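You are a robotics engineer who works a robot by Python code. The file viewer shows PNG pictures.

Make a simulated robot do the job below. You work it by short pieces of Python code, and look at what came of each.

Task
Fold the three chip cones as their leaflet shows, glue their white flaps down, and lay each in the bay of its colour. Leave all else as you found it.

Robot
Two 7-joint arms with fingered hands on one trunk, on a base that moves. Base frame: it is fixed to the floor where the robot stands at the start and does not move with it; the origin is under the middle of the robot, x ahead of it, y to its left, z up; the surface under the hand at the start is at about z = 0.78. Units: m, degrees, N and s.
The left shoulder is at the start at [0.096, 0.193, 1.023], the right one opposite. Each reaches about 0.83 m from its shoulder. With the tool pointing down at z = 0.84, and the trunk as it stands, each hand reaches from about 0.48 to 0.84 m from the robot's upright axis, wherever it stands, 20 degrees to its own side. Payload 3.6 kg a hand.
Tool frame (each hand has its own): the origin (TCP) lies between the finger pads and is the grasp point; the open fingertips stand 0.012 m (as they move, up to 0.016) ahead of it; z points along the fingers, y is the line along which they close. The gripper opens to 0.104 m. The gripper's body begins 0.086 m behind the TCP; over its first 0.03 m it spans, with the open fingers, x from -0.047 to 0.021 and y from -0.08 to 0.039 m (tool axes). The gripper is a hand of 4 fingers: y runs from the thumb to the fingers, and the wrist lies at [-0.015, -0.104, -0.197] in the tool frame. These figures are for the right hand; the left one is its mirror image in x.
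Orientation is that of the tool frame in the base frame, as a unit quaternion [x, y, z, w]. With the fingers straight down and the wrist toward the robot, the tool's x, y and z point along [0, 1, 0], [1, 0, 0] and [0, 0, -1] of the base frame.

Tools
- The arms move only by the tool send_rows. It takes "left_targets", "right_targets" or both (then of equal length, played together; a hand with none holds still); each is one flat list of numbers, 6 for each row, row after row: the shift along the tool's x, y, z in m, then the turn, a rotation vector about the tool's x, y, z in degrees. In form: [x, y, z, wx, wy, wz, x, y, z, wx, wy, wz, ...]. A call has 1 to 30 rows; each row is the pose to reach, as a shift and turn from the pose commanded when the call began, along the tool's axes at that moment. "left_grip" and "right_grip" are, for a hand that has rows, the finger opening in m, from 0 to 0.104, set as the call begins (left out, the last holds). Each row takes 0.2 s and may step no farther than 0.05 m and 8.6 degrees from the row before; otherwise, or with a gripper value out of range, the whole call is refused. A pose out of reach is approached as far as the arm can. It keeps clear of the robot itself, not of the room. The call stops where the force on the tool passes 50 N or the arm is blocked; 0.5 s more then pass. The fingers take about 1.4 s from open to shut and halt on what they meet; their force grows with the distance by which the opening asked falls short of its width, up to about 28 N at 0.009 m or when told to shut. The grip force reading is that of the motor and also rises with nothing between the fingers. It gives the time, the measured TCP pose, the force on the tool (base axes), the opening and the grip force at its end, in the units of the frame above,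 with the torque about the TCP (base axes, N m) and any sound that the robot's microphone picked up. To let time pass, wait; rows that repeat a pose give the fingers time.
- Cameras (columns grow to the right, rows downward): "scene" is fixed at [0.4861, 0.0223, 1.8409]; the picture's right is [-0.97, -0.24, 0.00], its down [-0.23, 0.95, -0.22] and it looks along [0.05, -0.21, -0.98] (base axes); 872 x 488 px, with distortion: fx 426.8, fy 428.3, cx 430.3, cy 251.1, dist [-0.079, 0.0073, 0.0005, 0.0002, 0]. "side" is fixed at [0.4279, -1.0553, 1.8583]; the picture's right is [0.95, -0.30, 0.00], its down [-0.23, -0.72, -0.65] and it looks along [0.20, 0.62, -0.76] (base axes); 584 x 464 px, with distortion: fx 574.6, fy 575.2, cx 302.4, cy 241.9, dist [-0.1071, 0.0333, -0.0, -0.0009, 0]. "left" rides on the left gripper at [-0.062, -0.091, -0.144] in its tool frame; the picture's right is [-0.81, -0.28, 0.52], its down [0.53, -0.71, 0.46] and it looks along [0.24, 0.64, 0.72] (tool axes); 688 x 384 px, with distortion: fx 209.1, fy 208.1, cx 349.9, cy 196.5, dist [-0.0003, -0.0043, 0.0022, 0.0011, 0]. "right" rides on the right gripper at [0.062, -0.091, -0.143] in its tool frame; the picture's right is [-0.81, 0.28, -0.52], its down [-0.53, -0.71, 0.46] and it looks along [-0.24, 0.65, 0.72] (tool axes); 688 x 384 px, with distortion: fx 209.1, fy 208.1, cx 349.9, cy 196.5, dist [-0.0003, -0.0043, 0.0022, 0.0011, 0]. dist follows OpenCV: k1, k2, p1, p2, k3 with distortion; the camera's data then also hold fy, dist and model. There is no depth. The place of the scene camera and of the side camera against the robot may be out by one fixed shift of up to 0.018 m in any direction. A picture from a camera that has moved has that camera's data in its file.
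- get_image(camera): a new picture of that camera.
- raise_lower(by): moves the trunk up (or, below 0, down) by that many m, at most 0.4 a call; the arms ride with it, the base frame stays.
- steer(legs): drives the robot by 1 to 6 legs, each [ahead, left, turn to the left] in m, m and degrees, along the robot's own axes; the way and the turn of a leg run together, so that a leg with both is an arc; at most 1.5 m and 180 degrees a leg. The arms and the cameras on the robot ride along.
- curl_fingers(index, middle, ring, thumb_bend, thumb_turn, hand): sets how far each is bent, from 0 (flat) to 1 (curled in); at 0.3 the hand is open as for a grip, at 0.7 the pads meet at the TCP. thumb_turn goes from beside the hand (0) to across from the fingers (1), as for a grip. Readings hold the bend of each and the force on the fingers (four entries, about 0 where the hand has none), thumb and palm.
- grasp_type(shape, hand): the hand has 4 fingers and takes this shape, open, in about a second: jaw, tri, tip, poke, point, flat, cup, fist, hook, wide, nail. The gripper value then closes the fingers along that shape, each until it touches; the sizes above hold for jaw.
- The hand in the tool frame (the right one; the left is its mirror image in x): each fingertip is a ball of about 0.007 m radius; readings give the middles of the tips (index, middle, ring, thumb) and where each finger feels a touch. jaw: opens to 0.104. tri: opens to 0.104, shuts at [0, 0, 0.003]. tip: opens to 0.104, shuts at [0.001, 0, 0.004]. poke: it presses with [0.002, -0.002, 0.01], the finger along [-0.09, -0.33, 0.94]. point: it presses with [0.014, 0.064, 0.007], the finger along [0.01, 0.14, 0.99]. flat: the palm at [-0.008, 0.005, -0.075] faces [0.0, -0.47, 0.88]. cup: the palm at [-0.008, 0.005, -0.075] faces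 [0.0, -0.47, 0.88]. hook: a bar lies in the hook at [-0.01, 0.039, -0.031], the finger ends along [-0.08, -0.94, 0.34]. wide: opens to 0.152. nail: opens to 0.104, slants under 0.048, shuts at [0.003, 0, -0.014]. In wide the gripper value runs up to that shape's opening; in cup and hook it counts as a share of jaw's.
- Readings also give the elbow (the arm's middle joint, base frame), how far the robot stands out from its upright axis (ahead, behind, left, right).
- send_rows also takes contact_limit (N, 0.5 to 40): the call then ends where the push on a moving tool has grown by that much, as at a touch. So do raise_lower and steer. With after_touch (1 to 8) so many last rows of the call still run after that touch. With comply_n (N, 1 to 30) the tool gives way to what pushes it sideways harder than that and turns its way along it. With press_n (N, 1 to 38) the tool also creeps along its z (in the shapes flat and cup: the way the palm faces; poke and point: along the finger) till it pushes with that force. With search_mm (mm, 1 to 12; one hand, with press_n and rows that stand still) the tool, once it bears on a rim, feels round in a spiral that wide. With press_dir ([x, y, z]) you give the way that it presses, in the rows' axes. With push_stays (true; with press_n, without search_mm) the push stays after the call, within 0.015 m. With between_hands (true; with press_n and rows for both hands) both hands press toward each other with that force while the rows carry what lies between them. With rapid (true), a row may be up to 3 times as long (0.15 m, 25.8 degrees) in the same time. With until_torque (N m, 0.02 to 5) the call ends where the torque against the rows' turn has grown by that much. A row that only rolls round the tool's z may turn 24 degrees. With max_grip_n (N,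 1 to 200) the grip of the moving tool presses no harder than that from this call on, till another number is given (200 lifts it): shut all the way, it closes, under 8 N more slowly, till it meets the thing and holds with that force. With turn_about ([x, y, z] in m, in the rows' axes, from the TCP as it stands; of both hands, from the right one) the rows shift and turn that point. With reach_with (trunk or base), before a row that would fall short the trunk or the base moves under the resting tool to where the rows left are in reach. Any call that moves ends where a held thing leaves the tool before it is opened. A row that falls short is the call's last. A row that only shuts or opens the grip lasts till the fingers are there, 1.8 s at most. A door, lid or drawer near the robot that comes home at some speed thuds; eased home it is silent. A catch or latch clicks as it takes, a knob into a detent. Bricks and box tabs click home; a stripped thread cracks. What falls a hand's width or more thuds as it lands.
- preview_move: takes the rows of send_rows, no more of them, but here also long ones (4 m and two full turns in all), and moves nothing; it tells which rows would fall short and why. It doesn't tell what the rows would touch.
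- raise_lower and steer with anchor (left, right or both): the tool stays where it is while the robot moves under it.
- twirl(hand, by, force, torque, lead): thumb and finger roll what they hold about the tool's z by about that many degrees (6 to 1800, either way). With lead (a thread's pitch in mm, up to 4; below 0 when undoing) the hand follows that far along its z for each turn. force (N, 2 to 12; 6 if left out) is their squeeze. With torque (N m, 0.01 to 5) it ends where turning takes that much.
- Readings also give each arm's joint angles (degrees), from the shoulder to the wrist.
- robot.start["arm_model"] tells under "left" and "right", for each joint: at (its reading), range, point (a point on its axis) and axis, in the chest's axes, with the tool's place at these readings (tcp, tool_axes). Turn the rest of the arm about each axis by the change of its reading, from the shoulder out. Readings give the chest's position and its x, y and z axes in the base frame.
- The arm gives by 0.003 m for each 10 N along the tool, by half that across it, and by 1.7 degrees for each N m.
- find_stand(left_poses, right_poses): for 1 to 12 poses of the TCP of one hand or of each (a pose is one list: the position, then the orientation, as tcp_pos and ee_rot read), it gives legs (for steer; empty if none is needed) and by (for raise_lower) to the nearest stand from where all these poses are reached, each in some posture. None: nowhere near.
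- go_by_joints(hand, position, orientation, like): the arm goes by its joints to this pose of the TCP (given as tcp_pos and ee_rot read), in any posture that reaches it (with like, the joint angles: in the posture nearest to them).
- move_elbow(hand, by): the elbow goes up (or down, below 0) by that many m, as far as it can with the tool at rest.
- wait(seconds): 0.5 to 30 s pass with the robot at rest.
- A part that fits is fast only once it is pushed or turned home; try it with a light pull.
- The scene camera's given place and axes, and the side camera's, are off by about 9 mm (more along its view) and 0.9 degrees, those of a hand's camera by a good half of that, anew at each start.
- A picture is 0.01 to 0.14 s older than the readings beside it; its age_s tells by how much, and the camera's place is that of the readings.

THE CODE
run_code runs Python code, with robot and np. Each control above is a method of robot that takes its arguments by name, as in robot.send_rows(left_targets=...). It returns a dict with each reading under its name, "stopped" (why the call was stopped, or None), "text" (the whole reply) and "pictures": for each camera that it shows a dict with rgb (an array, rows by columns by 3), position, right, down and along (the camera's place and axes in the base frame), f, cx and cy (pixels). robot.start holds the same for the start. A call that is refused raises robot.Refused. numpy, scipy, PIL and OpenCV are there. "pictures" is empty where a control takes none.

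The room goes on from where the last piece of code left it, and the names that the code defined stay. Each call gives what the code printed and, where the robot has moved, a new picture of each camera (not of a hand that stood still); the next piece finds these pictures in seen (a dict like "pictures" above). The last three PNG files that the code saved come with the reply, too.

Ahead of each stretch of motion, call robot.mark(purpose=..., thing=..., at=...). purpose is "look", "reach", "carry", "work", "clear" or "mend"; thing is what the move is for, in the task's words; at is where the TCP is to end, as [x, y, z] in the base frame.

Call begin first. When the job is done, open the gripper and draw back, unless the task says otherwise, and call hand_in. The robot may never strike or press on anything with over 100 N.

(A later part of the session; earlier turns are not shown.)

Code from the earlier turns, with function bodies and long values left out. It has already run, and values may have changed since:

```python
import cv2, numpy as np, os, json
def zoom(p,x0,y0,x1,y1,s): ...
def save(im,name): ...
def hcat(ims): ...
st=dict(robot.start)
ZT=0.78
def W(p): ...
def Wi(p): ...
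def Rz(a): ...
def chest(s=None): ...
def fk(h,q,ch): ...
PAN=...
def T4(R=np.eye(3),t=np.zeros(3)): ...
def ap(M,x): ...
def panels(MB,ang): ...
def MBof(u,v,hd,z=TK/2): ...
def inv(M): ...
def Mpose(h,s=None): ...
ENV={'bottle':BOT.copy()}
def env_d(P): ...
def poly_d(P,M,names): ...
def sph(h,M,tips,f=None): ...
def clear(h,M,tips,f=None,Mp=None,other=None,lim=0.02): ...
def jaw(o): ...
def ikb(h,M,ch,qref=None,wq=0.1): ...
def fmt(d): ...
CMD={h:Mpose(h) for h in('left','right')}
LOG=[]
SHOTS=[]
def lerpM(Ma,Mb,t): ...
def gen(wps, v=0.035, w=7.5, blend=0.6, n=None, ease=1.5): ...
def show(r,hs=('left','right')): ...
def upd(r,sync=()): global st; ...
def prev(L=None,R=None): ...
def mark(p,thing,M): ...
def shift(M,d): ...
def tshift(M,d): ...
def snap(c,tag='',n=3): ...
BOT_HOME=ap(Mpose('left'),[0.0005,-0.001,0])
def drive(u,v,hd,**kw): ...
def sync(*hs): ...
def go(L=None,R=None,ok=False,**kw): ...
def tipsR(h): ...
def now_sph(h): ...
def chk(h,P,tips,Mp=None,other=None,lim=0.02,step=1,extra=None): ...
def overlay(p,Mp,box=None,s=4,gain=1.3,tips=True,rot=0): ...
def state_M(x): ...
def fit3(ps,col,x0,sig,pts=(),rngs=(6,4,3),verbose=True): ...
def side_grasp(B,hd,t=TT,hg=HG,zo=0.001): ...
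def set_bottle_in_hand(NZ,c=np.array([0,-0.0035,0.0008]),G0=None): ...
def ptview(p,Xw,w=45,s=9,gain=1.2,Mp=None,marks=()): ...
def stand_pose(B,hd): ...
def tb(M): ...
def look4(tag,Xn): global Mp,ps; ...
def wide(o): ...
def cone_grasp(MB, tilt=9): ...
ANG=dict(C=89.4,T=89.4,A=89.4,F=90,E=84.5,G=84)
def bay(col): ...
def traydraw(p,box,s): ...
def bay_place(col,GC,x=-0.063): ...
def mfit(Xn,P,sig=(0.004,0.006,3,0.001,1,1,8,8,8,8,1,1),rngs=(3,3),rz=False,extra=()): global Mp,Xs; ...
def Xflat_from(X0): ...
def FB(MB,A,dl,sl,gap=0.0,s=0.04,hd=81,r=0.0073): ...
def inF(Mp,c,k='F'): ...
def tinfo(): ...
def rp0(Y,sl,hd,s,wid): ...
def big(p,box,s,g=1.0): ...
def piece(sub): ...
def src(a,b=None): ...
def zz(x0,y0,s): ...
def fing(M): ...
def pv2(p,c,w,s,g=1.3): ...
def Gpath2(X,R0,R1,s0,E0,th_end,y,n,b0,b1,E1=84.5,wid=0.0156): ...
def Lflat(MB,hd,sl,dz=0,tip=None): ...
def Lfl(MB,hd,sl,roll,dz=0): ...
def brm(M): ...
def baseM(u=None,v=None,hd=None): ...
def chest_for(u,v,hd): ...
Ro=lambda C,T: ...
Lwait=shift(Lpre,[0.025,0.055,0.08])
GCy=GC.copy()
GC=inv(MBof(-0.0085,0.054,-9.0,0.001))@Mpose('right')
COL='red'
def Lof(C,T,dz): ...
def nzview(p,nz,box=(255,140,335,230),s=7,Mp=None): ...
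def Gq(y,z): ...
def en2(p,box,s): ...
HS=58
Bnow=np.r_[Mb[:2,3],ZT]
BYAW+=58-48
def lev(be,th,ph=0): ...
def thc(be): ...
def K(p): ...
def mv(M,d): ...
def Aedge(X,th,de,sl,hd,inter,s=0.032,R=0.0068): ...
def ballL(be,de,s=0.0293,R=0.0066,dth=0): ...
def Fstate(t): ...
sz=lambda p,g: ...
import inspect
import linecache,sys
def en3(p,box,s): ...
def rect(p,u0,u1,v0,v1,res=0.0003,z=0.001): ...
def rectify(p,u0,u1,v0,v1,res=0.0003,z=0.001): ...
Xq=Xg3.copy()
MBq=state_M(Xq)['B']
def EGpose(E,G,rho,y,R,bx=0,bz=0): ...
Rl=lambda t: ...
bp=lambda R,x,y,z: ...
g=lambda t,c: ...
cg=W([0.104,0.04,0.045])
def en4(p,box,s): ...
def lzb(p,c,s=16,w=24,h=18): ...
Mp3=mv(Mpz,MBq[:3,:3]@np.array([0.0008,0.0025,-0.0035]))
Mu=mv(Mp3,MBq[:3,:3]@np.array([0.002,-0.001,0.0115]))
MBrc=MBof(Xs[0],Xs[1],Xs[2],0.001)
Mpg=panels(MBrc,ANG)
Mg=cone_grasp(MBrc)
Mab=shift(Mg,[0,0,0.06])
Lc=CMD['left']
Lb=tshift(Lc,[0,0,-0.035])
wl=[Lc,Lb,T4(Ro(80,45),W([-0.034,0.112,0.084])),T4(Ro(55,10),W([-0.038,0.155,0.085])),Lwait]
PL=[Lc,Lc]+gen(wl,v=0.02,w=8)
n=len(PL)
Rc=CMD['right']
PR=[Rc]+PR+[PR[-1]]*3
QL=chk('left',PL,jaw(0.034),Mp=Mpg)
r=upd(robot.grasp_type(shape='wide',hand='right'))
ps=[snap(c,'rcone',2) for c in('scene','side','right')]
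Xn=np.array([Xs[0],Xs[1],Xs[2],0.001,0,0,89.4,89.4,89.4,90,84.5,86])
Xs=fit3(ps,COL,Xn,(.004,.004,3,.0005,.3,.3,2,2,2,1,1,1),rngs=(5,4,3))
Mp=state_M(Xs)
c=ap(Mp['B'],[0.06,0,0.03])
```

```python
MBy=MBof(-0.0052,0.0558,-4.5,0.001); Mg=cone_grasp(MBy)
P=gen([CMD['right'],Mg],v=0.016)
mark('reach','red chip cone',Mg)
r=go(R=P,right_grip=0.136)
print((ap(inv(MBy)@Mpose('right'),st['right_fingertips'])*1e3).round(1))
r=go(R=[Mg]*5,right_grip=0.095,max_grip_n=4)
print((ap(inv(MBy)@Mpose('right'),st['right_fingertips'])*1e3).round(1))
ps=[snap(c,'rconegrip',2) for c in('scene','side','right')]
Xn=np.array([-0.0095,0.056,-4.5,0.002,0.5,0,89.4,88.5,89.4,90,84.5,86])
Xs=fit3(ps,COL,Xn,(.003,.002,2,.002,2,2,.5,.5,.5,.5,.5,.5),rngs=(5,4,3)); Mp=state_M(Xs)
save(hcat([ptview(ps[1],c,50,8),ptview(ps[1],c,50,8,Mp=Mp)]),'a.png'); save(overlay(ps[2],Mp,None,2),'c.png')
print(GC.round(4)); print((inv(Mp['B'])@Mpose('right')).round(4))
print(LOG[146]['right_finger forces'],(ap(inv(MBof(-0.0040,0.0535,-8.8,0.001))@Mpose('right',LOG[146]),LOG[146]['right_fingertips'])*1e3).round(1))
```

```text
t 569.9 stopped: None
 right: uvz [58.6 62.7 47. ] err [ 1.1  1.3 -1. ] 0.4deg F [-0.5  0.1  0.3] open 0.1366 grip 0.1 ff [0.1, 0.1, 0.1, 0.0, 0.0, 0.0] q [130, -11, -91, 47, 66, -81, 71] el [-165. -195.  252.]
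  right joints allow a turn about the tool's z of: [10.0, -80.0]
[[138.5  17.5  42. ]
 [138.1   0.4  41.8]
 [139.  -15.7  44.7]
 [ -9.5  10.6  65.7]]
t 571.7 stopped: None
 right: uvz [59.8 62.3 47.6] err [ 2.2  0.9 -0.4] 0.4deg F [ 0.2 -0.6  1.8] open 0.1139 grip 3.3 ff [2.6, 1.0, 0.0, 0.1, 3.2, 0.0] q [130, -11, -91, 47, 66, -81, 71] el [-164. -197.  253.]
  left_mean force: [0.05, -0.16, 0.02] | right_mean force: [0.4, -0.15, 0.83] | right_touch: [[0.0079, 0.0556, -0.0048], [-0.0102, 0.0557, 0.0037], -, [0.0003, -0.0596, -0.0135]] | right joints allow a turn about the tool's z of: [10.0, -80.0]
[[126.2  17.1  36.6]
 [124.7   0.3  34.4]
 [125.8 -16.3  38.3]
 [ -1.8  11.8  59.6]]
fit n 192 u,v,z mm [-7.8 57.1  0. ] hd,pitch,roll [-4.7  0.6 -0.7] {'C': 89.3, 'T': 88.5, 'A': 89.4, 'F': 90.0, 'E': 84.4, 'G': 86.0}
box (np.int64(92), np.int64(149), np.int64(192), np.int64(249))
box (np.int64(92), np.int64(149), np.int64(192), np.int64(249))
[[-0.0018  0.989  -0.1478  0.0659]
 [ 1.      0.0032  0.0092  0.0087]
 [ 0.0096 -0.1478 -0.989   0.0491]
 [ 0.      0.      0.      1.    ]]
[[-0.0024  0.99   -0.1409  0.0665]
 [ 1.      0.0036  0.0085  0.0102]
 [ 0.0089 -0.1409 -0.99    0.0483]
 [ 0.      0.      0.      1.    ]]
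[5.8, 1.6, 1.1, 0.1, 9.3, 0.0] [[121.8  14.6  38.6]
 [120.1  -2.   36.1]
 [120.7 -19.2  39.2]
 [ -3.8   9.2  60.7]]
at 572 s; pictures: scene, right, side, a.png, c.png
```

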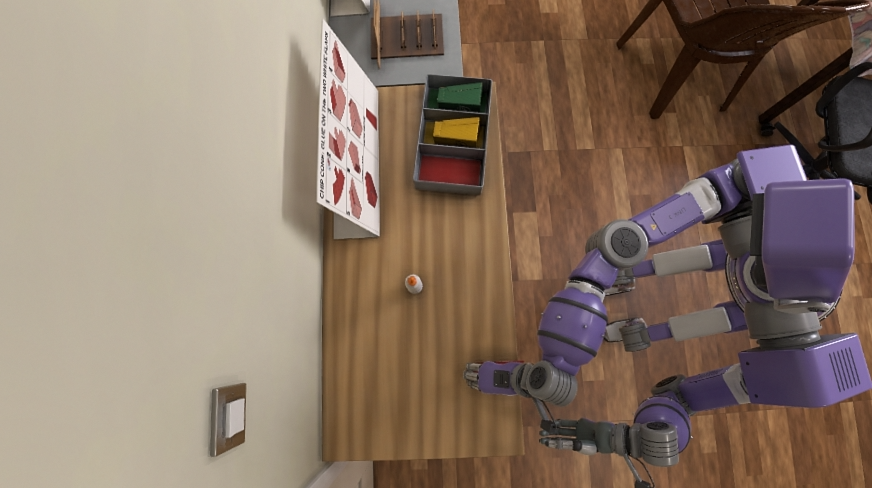

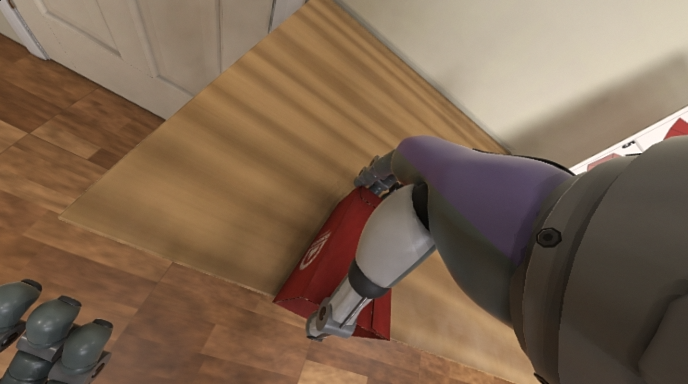

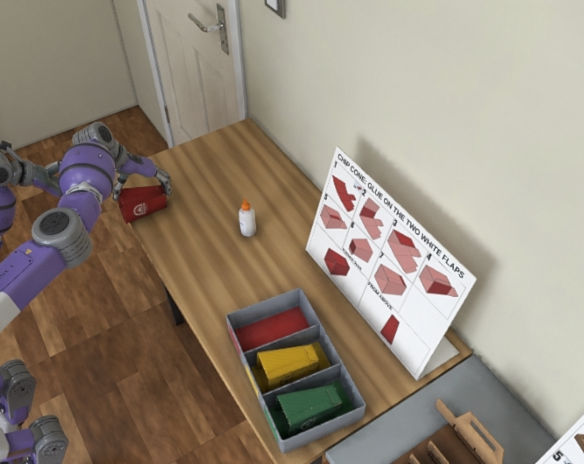

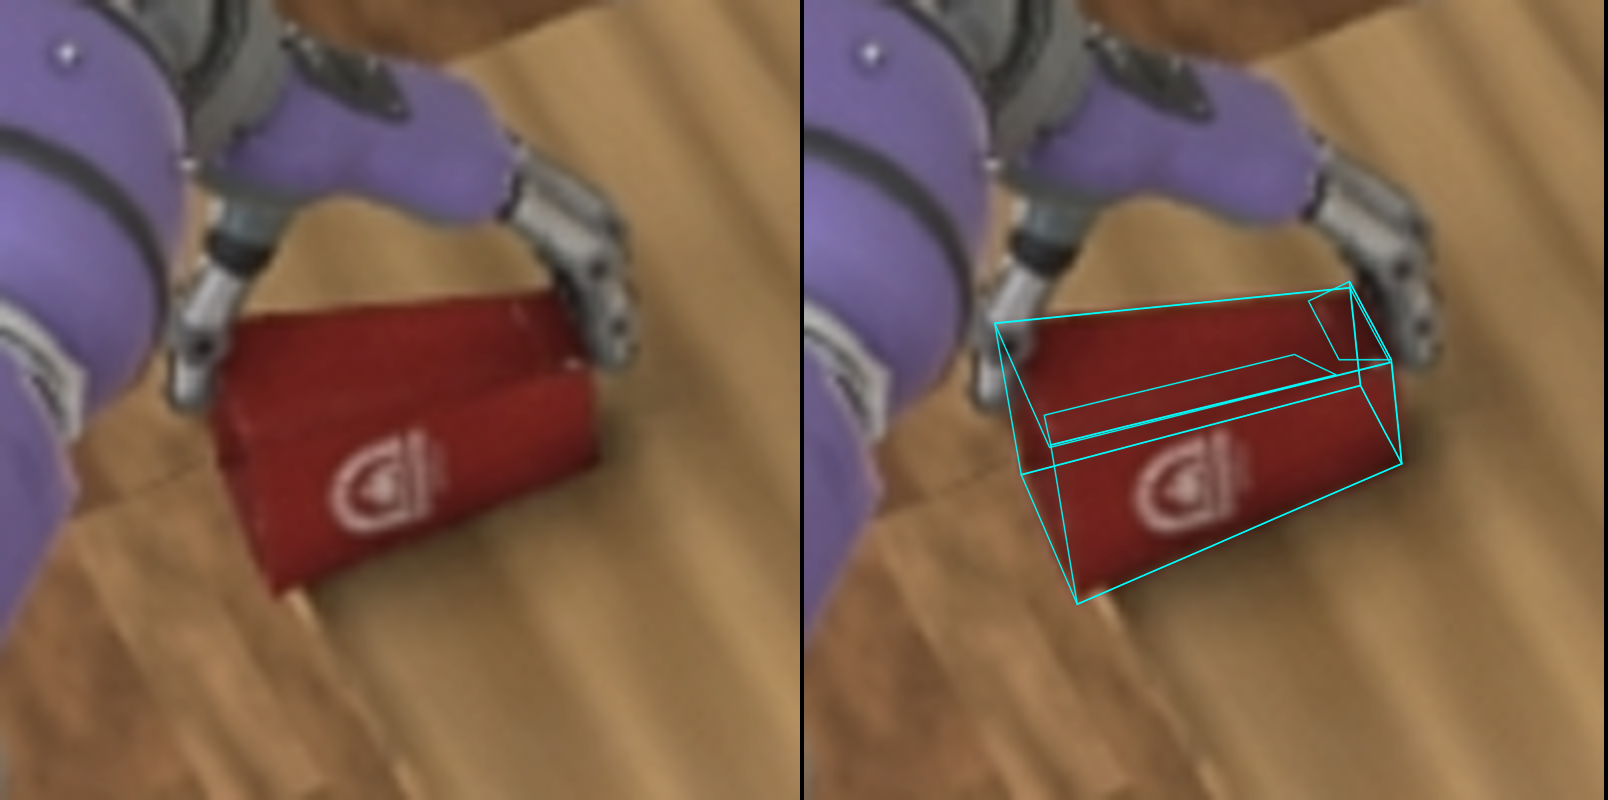

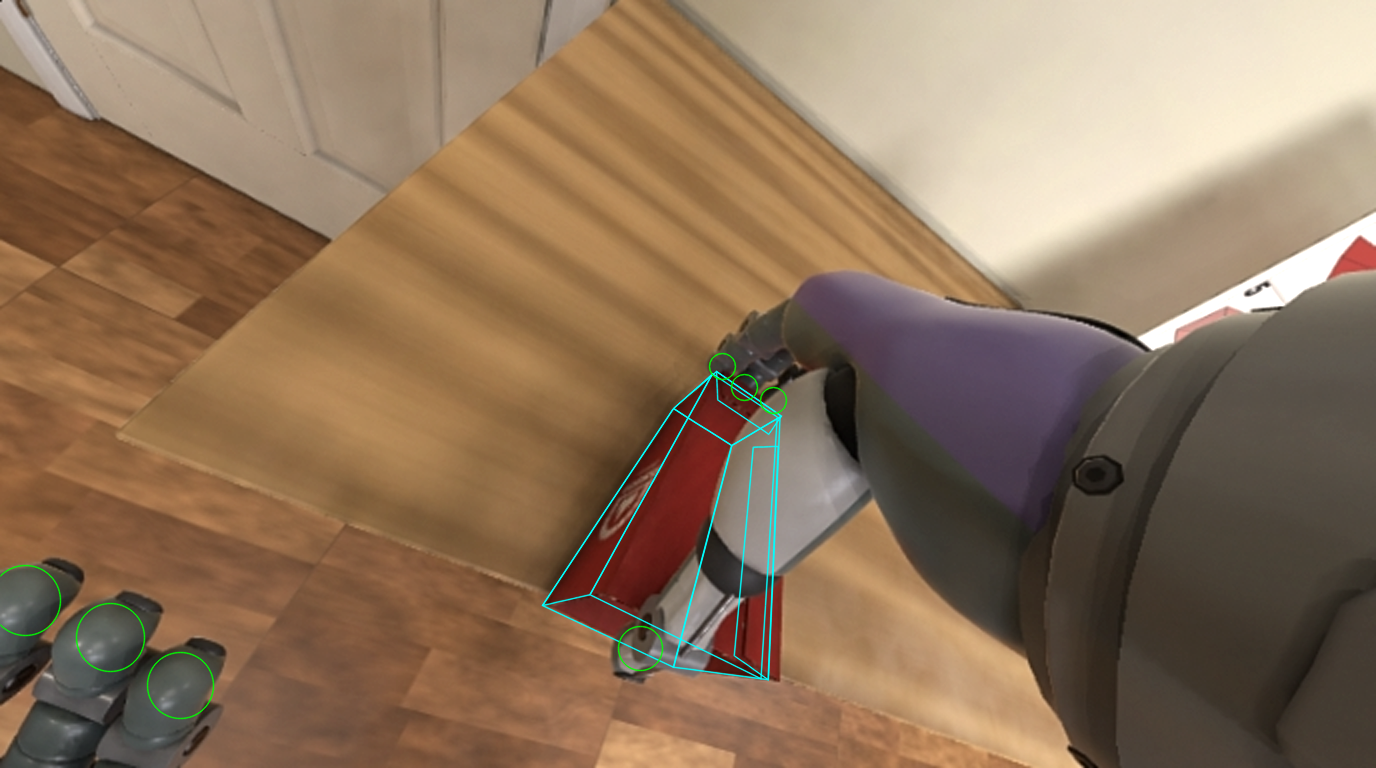

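```python
GCg=GC.copy(); GC=inv(MBof(-0.0078,0.0560,-4.6,0.001))@Mpose('right')
Mpl=bay_place('red',GC,-0.0635); print(tb(Mpl),(ap(inv(bay('red'))@Mpl,st['right_fingertips'])*1e3).round(1))
Rc=CMD['right']; Mhi=shift(Mpl,[0,0,0.075])
P=gen([Rc,shift(Rc,[0.001,-0.004,0.045]),shift(lerpM(Rc,Mhi,0.35),[-0.022,0,0.068]),shift(lerpM(Rc,Mhi,0.88),[-0.004,0,0.030]),Mhi],v=0.036,ease=2.5)
Mpb=panels(bay('yellow')@T4(t=[-0.0645,0,0.005]),ANG)
chk('right',P,tipsR('right'),other=now_sph('left'),Mp=Mpb,lim=0.06)
cpts=[[0,.034,0],[0,-.034,0],[.115,.021,0],[.115,-.021,0]]
cc=[ap(M@inv(GC),cpts) for M in P]; print('cone-tray',min(env_d(c)['tray'].min() for c in cc),'cone-yellow',min(poly_d(c,Mpb[k],PAN[k]).min() for c in cc for k in 'TF'),'bottle',min(env_d(c)['bottle'].min() for c in cc))
print(Wi(ENV['bottle']),[tb(M).round().tolist() for M in P[::2]])
rp=prev(R=P)
save(traydraw(ps[0],(400,60,510,210),6),'b.png')
```

```text
[ 144.5 -448.2   51.1] [[ 65.3  17.3  41.1]
 [ 63.8   0.5  38.9]
 [ 64.9 -16.1  42.8]
 [-62.7  11.8  64.1]]
right 19 rows margin 13 maxstep 8 (array([131., -10., -91.,  48.,  67., -82.,  71.]), array([134.,  50., -83.,  61.,  75., -78.,  26.]))
    table:35(mid7@0) tray:46(mid7@18)
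cone-tray 0.018499999999999878 cone-yellow 0.03448061950006827 bottle 0.09688515690533175
[ 0.2452 -0.1682  0.    ] [[58.0, 61.0, 55.0], [59.0, 41.0, 97.0], [62.0, -25.0, 117.0], [67.0, -91.0, 133.0], [77.0, -157.0, 142.0], [91.0, -224.0, 145.0], [107.0, -291.0, 146.0], [123.0, -358.0, 146.0], [138.0, -423.0, 135.0], [144.0, -448.0, 126.0]]
preview: every row is in reach
right fingertips at the last pose, as now bent (base frame): [[0.627, -0.379, 0.897], [0.628, -0.396, 0.896], [0.63, -0.413, 0.9], [0.501, -0.4, 0.921]]
at 572 s; pictures: scene, side, b.png
```

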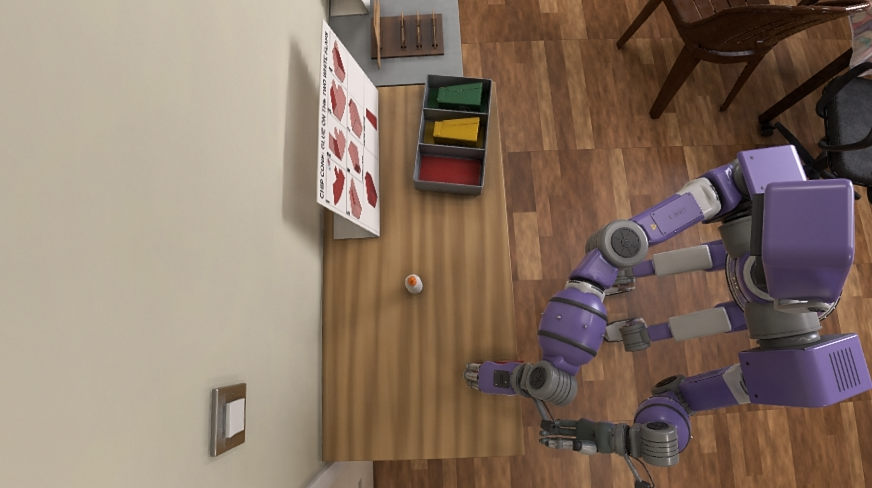

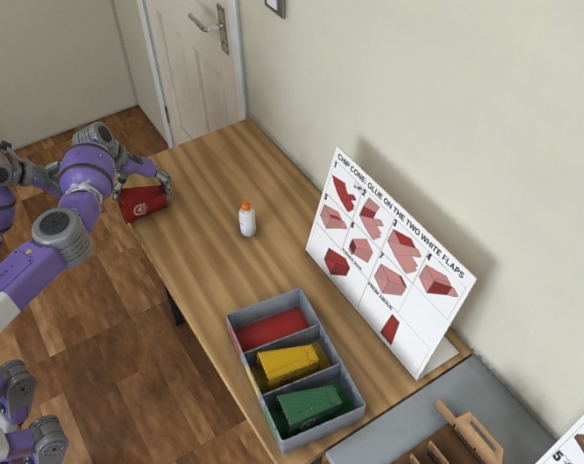

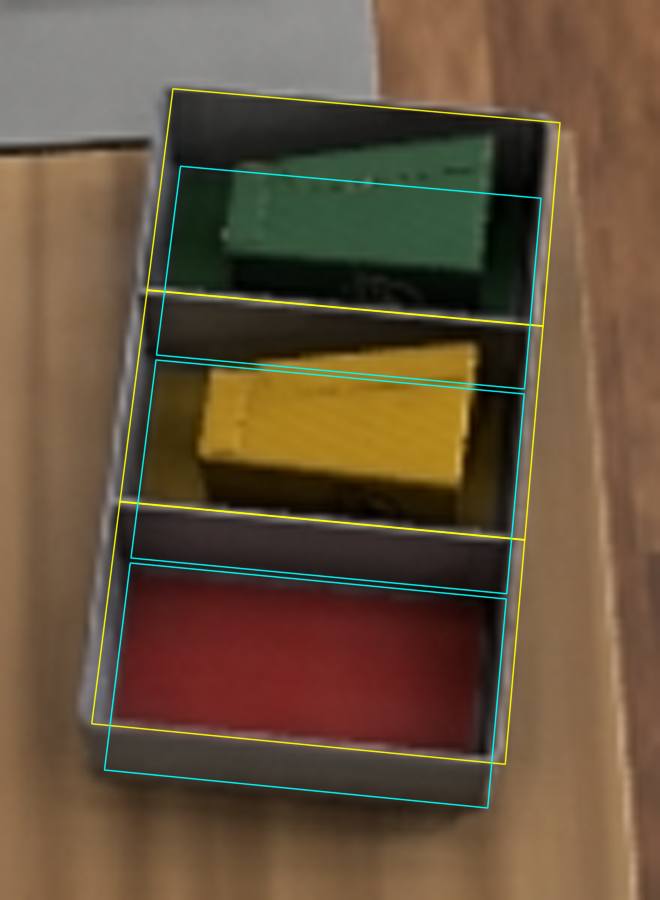

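```python
mark('carry','red chip cone',Mpl)
r=go(R=P)
ps=[snap(c,'roverbay',2) for c in('scene','side','right')]
MBn=Mpose('right')@inv(GC); Mp=panels(MBn,ANG); c=ap(MBn,[0.06,0,0])
save(hcat([ptview(ps[0],c,60,6,Mp=Mp),ptview(ps[1],c,70,6,Mp=Mp)]),'a.png'); save(overlay(ps[2],Mp,None,2),'c.png'); save(traydraw(ps[2],(80,100,460,384),4),'b.png')
```

```text
t 575.8 stopped: None
 right: uvz [ 143.8 -447.   125.9] err [-0.8  1.2 -0.2] 0.3deg F [ 0.3 -0.1 -1.1] open 0.115 grip 4.2 ff [1.9, 1.5, 0.0, 0.0, 3.5, 0.1] q [136, 51, -86, 62, 76, -77, 27] el [-208. -513.  275.]
  right_touch: [[0.0058, 0.0562, -0.0043], [-0.0099, 0.0556, 0.0031], -, [0.0, -0.06, -0.0128]] | right joints allow a turn about the tool's z of: [70.0, -50.0]
box (np.int64(392), np.int64(102), np.int64(512), np.int64(222))
box (np.int64(198), np.int64(244), np.int64(338), np.int64(384))
at 576 s; pictures: scene, right, side, a.png, c.png, b.png
```

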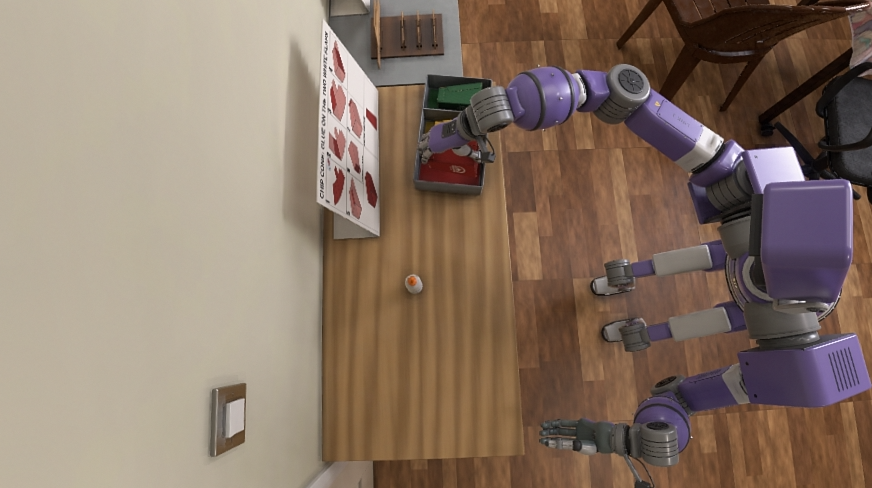

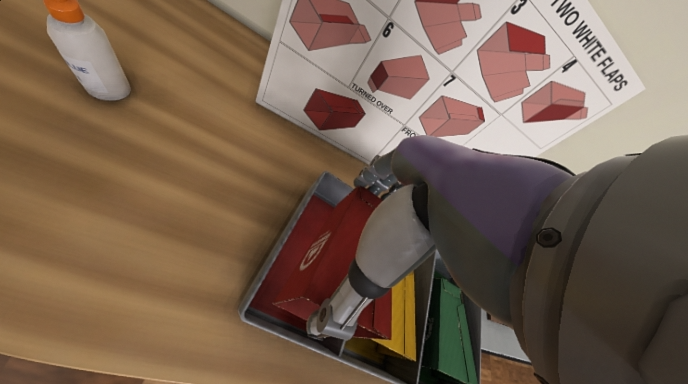

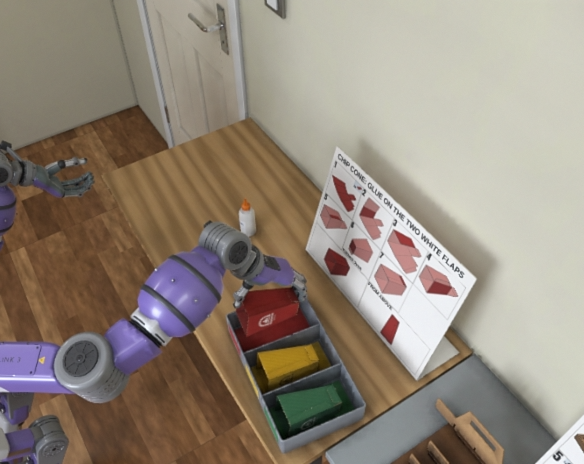

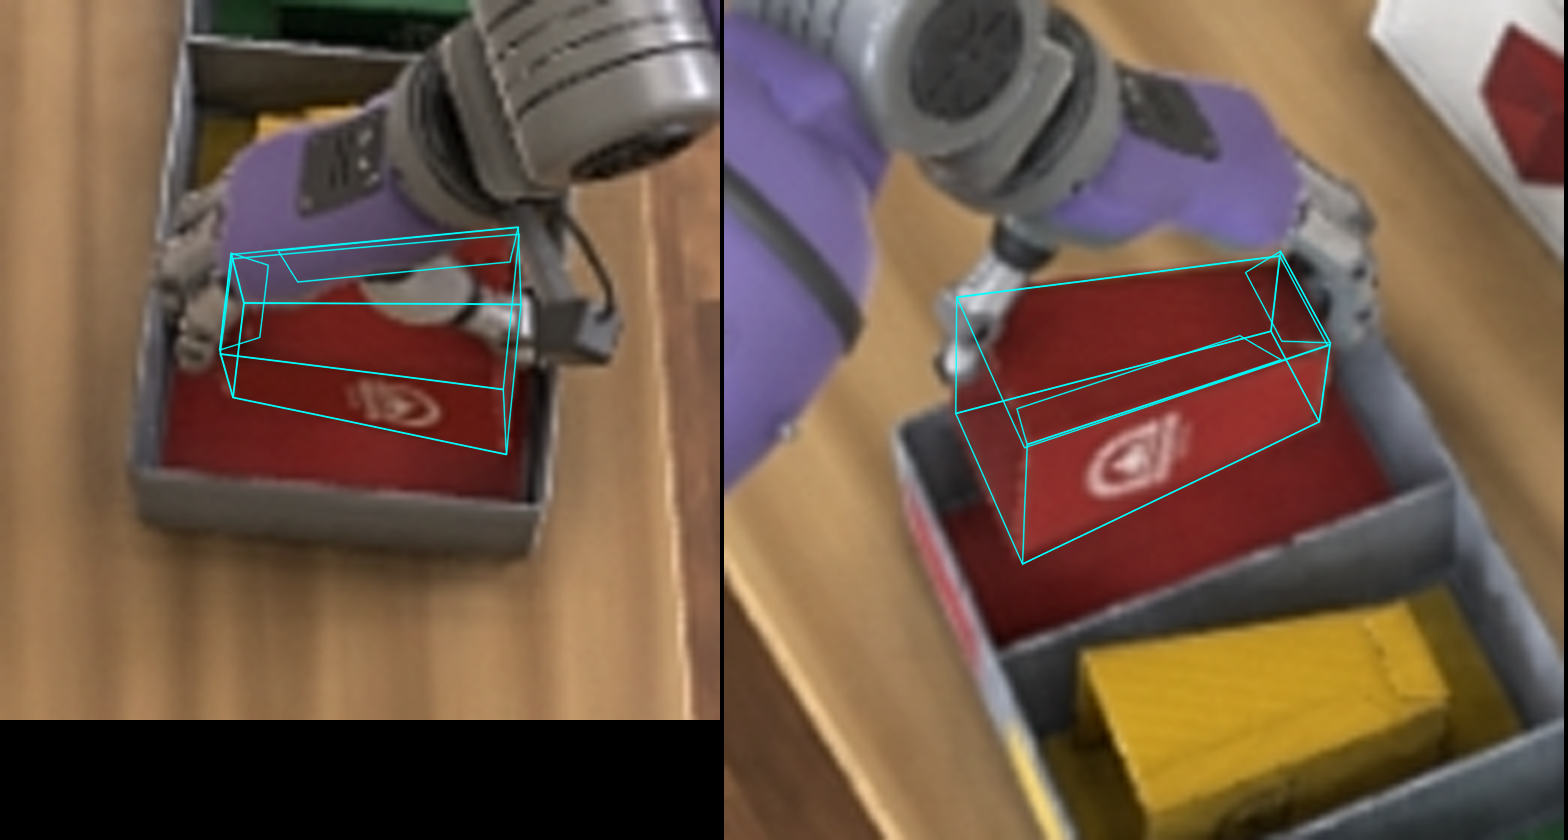

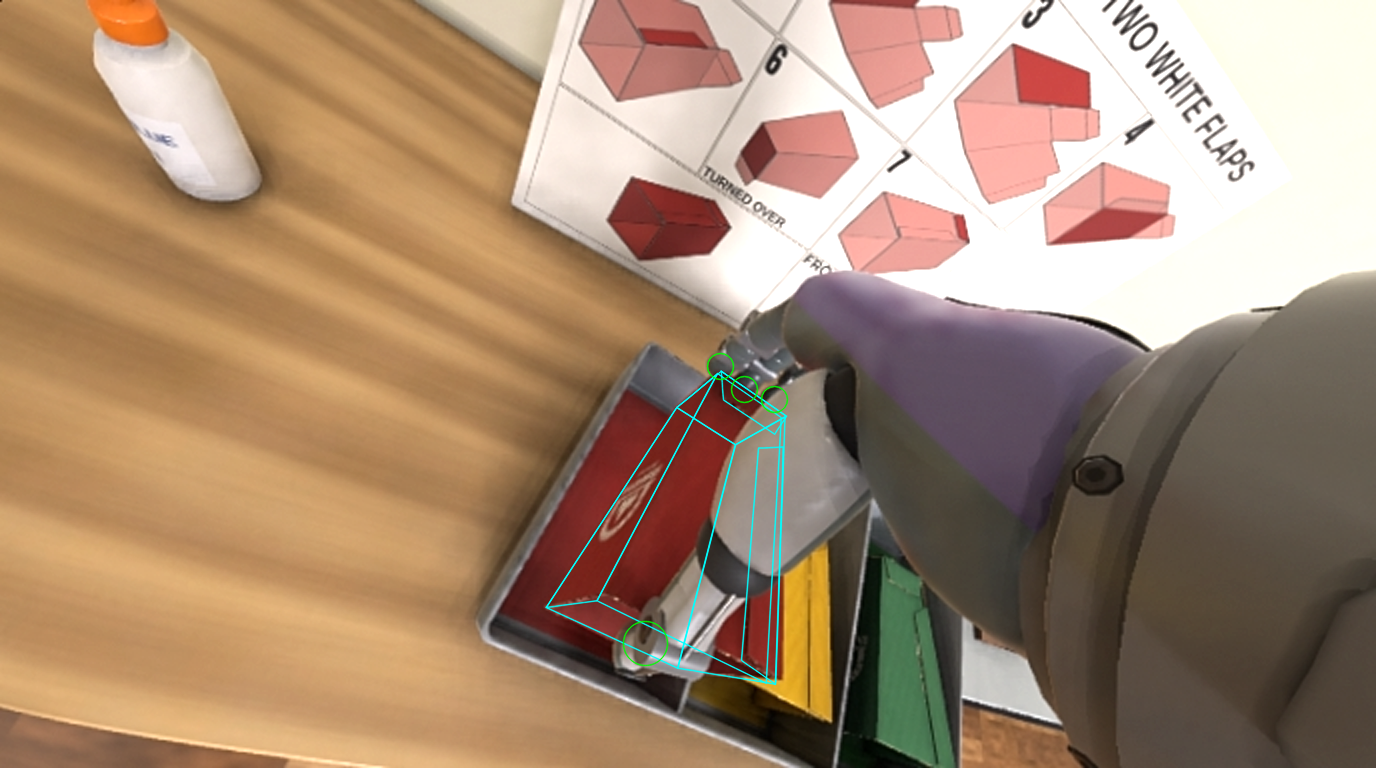

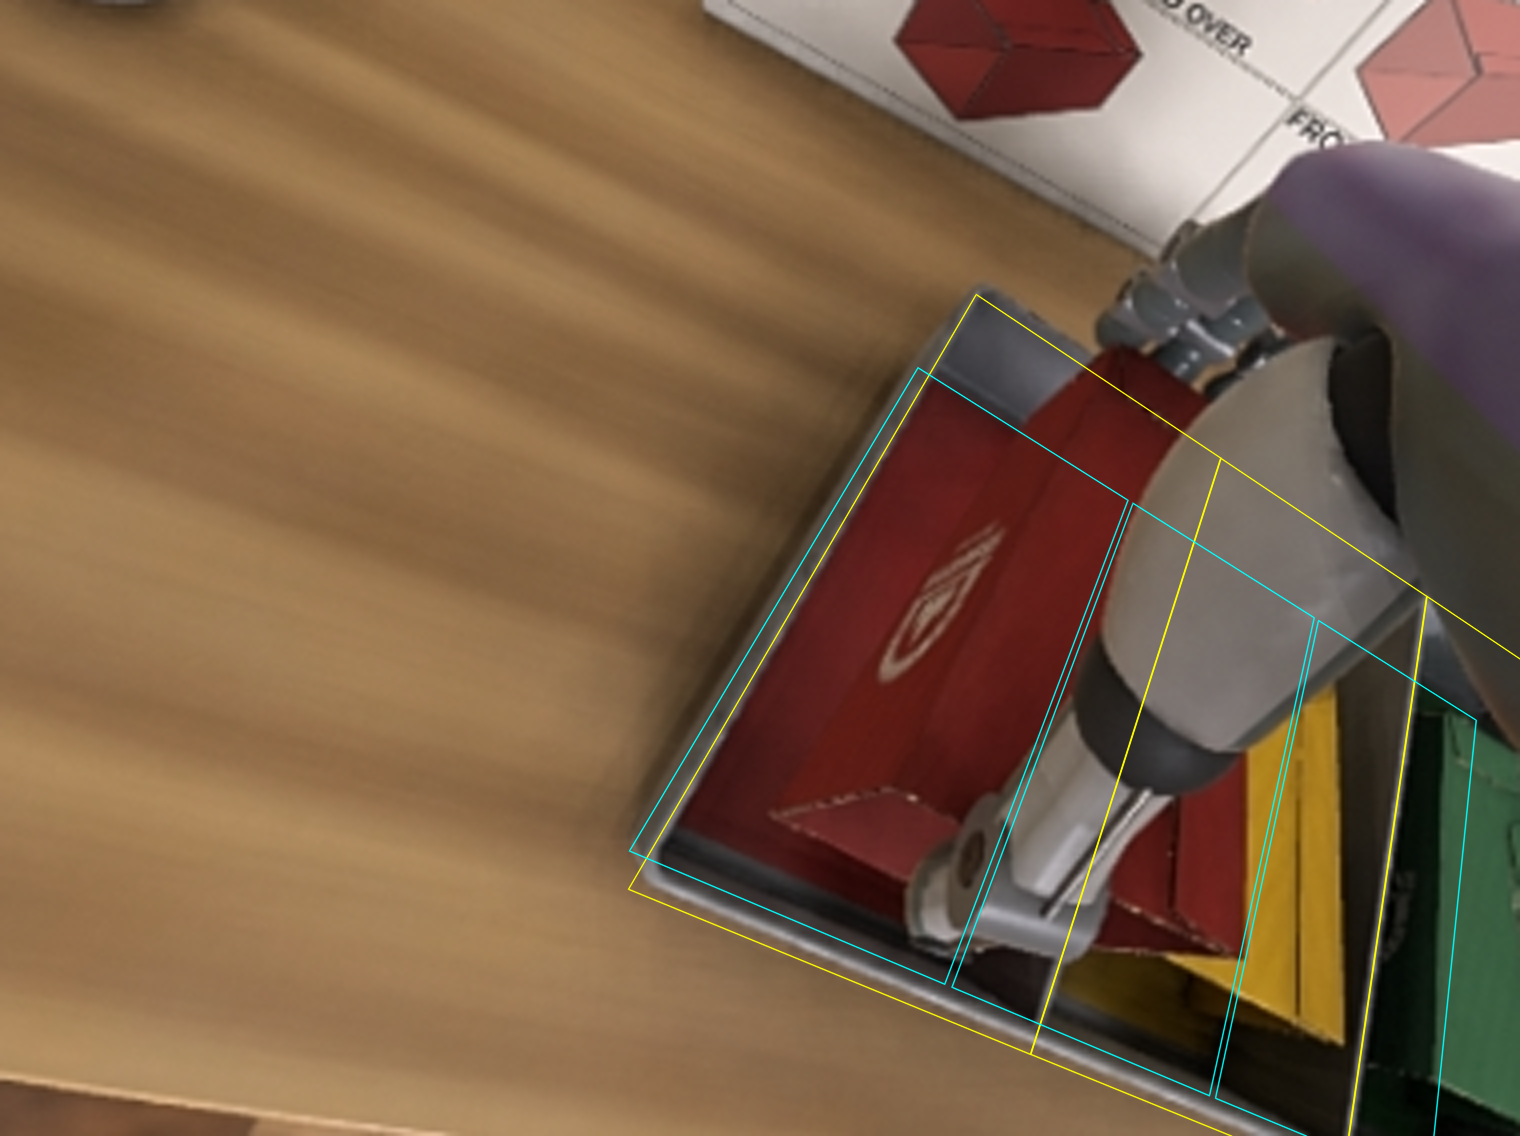

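```python
Mpl=bay_place('red',GC,-0.0625)
mark('carry','red chip cone',Mpl)
r=go(R=gen([CMD['right'],shift(Mpl,[0,0,0.007])],v=0.018))
r=go(R=[shift(Mpl,[0,0,z]) for z in(0.003,-0.001,-0.004)],contact_limit=1.0,ok=True)
print((ap(inv(bay('red'))@Mpose('right'),st['right_fingertips'])*1e3).round(1), (inv(bay('red'))@Mpose('right')@inv(GC))[:3,3]*1e3)
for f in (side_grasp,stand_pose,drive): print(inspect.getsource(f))
print(BOT_HOME,Wi(np.r_[BOT_HOME[:2],ZT]),BYAW,Bnow,Wi(Bnow),HS)
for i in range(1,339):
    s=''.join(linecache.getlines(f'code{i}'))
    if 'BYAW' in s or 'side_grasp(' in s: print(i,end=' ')
```

```text
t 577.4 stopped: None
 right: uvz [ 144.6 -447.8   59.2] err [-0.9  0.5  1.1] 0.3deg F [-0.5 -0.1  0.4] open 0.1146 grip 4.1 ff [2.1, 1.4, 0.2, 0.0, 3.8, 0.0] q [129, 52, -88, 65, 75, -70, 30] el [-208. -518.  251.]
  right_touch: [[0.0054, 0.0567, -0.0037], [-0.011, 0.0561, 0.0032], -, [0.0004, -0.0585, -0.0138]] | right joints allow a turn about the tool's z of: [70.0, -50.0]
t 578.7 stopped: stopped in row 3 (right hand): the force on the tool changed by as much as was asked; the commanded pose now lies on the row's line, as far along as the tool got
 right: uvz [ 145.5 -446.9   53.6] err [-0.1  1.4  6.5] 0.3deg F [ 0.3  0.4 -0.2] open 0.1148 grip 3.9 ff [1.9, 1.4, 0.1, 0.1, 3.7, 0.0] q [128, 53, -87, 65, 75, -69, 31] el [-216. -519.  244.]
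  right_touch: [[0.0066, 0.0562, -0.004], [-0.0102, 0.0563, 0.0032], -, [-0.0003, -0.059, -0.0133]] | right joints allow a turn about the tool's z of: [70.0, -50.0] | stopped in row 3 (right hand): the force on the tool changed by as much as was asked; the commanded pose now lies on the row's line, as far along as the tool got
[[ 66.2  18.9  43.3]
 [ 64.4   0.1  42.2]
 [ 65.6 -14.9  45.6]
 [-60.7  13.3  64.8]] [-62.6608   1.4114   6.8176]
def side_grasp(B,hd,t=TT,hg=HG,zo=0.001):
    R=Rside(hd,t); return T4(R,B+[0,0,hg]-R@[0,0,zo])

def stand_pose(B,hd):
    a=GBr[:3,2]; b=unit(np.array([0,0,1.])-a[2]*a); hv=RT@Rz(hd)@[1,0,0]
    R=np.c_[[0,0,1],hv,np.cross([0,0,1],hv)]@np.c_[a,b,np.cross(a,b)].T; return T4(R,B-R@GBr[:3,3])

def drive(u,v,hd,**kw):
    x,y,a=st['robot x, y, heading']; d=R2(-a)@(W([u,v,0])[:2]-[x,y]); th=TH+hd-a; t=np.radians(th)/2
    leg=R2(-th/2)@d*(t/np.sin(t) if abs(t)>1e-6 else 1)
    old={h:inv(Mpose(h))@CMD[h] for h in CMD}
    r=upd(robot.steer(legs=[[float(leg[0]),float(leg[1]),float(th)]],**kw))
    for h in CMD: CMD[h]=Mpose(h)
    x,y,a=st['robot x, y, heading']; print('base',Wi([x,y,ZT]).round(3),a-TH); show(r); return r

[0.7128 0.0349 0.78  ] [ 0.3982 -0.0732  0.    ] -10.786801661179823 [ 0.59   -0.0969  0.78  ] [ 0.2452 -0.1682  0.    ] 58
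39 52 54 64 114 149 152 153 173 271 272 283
at 579 s; pictures: scene, right, left, side
```

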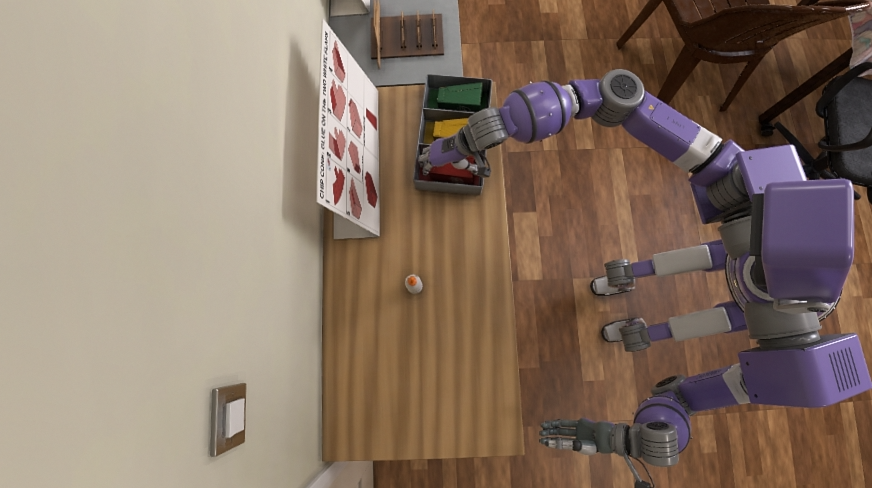

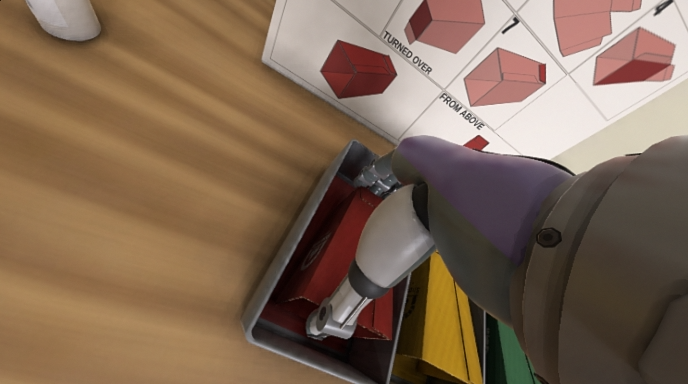

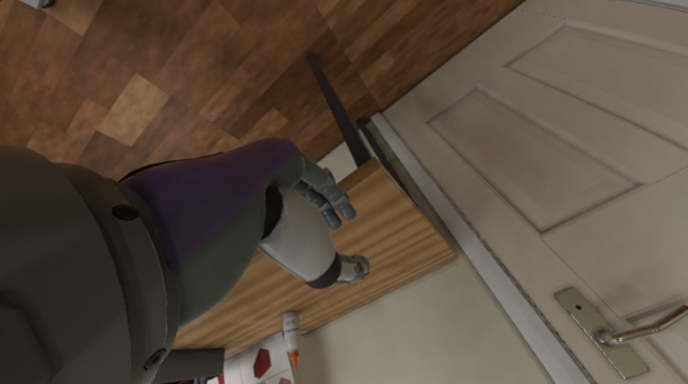

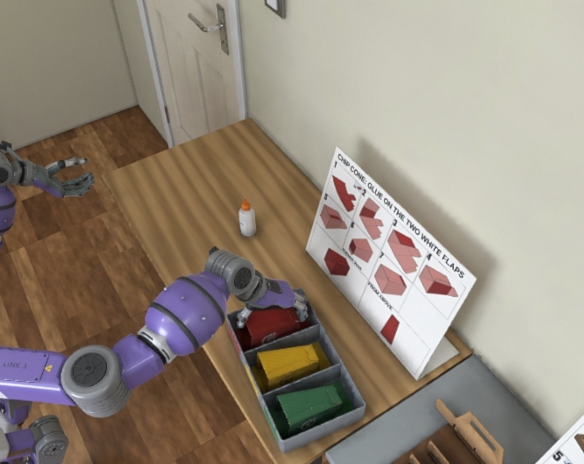

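```python
print((inv(bay('green'))@Mpose('right',LOG[149])@inv(GCg))[:3,3]*1e3,LOG[149]['right_wrist_force'],(inv(bay('yellow'))@Mpose('right',LOG[83])@inv(GCy))[:3,3]*1e3,LOG[83]['right_wrist_force'])
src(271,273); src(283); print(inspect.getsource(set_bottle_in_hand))
```

```text
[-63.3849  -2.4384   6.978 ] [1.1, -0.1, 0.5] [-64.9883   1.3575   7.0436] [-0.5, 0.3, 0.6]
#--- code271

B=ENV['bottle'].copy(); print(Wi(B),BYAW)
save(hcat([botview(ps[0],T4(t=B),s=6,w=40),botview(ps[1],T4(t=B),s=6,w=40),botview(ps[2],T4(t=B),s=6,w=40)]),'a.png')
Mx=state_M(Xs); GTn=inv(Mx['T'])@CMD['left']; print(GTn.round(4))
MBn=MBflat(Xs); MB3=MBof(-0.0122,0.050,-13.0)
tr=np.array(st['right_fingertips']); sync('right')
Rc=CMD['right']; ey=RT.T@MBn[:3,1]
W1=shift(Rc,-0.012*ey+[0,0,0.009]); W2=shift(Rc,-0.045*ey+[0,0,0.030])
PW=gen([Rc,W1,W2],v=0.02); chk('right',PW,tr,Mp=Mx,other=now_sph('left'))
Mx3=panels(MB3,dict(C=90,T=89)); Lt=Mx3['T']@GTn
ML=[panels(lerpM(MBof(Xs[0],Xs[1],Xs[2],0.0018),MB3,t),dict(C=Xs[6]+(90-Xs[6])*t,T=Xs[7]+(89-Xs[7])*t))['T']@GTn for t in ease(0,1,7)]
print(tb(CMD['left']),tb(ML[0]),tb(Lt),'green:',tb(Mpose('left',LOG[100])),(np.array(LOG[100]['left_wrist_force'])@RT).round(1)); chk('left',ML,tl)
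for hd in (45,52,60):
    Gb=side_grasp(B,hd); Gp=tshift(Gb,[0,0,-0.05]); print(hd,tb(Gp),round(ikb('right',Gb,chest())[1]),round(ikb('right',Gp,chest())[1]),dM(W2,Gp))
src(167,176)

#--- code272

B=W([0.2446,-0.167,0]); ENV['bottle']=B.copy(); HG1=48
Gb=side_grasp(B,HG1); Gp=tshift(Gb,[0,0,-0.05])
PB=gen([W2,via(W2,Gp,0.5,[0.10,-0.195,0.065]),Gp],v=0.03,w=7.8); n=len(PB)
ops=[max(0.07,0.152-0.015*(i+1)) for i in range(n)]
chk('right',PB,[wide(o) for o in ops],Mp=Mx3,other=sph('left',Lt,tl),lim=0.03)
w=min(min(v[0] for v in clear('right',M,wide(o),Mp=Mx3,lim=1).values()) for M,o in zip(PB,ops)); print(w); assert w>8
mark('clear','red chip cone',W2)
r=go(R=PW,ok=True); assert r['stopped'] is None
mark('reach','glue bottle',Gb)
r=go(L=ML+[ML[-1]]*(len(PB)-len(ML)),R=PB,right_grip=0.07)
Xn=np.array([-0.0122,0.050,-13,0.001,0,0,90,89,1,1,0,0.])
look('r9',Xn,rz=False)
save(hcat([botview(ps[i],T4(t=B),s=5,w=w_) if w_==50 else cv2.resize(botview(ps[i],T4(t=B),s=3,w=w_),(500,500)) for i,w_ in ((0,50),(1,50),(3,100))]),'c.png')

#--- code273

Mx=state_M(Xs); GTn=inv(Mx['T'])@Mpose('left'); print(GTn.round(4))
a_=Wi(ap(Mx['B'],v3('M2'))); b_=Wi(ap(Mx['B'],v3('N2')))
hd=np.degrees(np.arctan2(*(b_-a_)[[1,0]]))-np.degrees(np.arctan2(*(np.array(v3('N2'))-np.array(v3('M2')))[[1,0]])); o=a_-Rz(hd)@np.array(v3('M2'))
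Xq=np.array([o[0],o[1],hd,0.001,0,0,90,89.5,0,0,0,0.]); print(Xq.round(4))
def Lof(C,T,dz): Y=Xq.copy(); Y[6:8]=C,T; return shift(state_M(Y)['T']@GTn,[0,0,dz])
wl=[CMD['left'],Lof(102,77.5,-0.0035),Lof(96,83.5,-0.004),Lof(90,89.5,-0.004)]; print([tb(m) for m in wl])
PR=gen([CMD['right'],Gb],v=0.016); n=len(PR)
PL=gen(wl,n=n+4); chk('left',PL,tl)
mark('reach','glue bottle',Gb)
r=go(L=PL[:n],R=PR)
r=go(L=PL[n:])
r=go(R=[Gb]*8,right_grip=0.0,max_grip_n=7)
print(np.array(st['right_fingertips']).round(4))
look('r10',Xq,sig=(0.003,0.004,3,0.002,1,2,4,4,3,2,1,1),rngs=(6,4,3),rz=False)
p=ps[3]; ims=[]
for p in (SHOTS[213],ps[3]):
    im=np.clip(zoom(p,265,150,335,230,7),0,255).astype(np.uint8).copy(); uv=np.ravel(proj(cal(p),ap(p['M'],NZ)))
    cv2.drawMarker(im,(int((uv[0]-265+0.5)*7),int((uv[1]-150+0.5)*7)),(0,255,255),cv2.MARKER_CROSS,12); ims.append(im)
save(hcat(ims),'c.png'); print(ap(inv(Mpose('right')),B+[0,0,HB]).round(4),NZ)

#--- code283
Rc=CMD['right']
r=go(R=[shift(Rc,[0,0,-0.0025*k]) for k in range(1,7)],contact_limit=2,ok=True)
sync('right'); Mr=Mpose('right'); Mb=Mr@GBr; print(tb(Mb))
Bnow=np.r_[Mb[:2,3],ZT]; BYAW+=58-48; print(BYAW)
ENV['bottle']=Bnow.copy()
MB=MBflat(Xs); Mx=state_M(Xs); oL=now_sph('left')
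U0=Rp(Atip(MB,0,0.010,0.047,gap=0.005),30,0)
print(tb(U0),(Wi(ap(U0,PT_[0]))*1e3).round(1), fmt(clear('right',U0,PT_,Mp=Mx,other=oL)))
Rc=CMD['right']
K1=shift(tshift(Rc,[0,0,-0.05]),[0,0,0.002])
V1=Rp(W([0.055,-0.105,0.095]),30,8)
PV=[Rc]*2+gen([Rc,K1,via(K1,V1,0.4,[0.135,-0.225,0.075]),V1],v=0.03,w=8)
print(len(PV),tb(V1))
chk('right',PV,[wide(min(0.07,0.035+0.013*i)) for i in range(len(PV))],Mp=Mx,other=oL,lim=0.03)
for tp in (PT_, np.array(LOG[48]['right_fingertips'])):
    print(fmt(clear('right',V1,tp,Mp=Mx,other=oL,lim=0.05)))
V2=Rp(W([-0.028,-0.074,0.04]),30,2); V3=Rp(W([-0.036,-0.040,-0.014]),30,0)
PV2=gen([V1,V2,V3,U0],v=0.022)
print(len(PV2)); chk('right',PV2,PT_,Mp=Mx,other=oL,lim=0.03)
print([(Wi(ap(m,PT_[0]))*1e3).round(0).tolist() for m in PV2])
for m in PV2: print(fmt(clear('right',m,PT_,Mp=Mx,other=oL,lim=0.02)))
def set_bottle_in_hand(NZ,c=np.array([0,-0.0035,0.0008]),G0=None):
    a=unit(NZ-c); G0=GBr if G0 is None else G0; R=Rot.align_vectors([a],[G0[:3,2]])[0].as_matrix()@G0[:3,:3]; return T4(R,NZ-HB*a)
at 579 s; pictures: none, as the robot has not moved
```

```python
sync('right'); sync('left'); ch=chest()
B=ENV['bottle'].copy(); H=np.array(BOT_HOME)
def Dhome(dy): return T4(Rz(dy),H-Rz(dy)@B)
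for hd in (25,32,40,48):
    Gb=side_grasp(B,hd); Gp=tshift(Gb,[0,0,-0.05]); q,m=ikb('right',Gb,ch); print(hd,round(m),round(ikb('right',Gp,ch)[1]),q.round(),fmt(clear('right',Gp,wide(0.07),fk('right',ikb('right',Gp,ch)[0],ch),lim=0.08)))
    for dy in (0,10.8):
        D=Dhome(dy); c2=(ap(D,ch[0]),D[:3,:3]@ch[1]); bm=D@baseM()
        eb=ENV['bottle']; ENV['bottle']=None
        print('   ',dy,'base',Wi([bm[0,3],bm[1,3],ZT]).round(3),fmt(clear('right',D@Gb,wide(0.04),fk('right',q,c2),lim=0.12)),'|',fmt(clear('right',D@tshift(Gb,[0,0,-0.06]),wide(0.07),fk('right',q,c2),lim=0.12)))
        ENV['bottle']=eb
print([(i,SHOTS[i]['tag'],SHOTS[i]['cam']) for i in range(0,9)])
p_now=snap('side','bot',6); p_sc=snap('scene','bot',6)
s0=[p for p in SHOTS[:5] if p['cam']=='side'][0]
save(hcat([ptview(s0,H+[0,0,0.05],25,14,gain=1.0),ptview(p_now,B+[0,0,0.05],25,14,gain=1.0)]),'a.png')
save(np.clip(zoom(SHOTS[4],0,0,688,384,2)*1.1,0,255).astype(np.uint8),'b.png')
```

```text
25 27 27 [ 83.   9. -36.  70. -33. -57. 145.] table:26(ring7) bottle:35(idx7)
    0 base [-0.418 -0.046  0.   ] table:6(arm2) wall:62(idx7) | table:6(arm2) wall:108(idx7)
    10.8 base [-0.409 -0.2    0.   ] table:-11(arm3) wall:58(idx7) tray:65(arm3) | table:-11(arm3) wall:96(idx7) tray:65(arm3) leaflet:108(palm)
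32 26 27 [ 85.  17. -43.  72. -24. -52. 146.] table:26(ring7) bottle:35(idx7)
    0 base [-0.418 -0.046  0.   ] table:10(arm0) wall:59(idx7) tray:120(arm3) | table:10(arm0) wall:100(idx7) tray:120(arm3) leaflet:115(ring3)
    10.8 base [-0.409 -0.2    0.   ] table:-5(arm3) wall:56(idx7) tray:32(arm3) | table:-5(arm3) wall:88(idx7) tray:32(arm3) leaflet:95(palm)
40 27 28 [ 86.  22. -47.  74. -15. -43. 145.] table:26(ring7) bottle:35(idx7)
    0 base [-0.418 -0.046  0.   ] table:13(ring7) wall:56(idx7) tray:97(arm3) | table:13(arm0) wall:91(idx7) tray:97(arm3) leaflet:100(palm)
    10.8 base [-0.409 -0.2    0.   ] table:5(arm3) wall:53(idx7) tray:12(arm3) | table:5(arm3) wall:78(idx7) tray:12(arm3) leaflet:84(palm)
48 37 37 [ 86.  25. -45.  72.  -6. -33. 135.] table:26(ring7) bottle:35(idx7)
    0 base [-0.418 -0.046  0.   ] table:13(ring7) wall:54(idx7) tray:90(arm3) | table:14(arm0) wall:82(idx7) tray:90(arm3) leaflet:88(palm)
    10.8 base [-0.409 -0.2    0.   ] table:8(arm3) wall:51(idx4) tray:8(arm3) leaflet:109(fl2) | table:8(arm3) wall:69(idx7) tray:8(arm3) leaflet:75(palm)
[(0, 'start', 'scene'), (1, 'start', 'side'), (2, 'start', 'left'), (3, 'start', 'right'), (4, 'pre bottle', 'left'), (5, 'stand', 'right'), (6, 'stand', 'left'), (7, 'stand', 'side'), (8, 'stand', 'scene')]
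box (np.int64(255), np.int64(147), np.int64(305), np.int64(197))
box (np.int64(222), np.int64(192), np.int64(272), np.int64(242))
at 579 s; pictures: a.png, b.png
```

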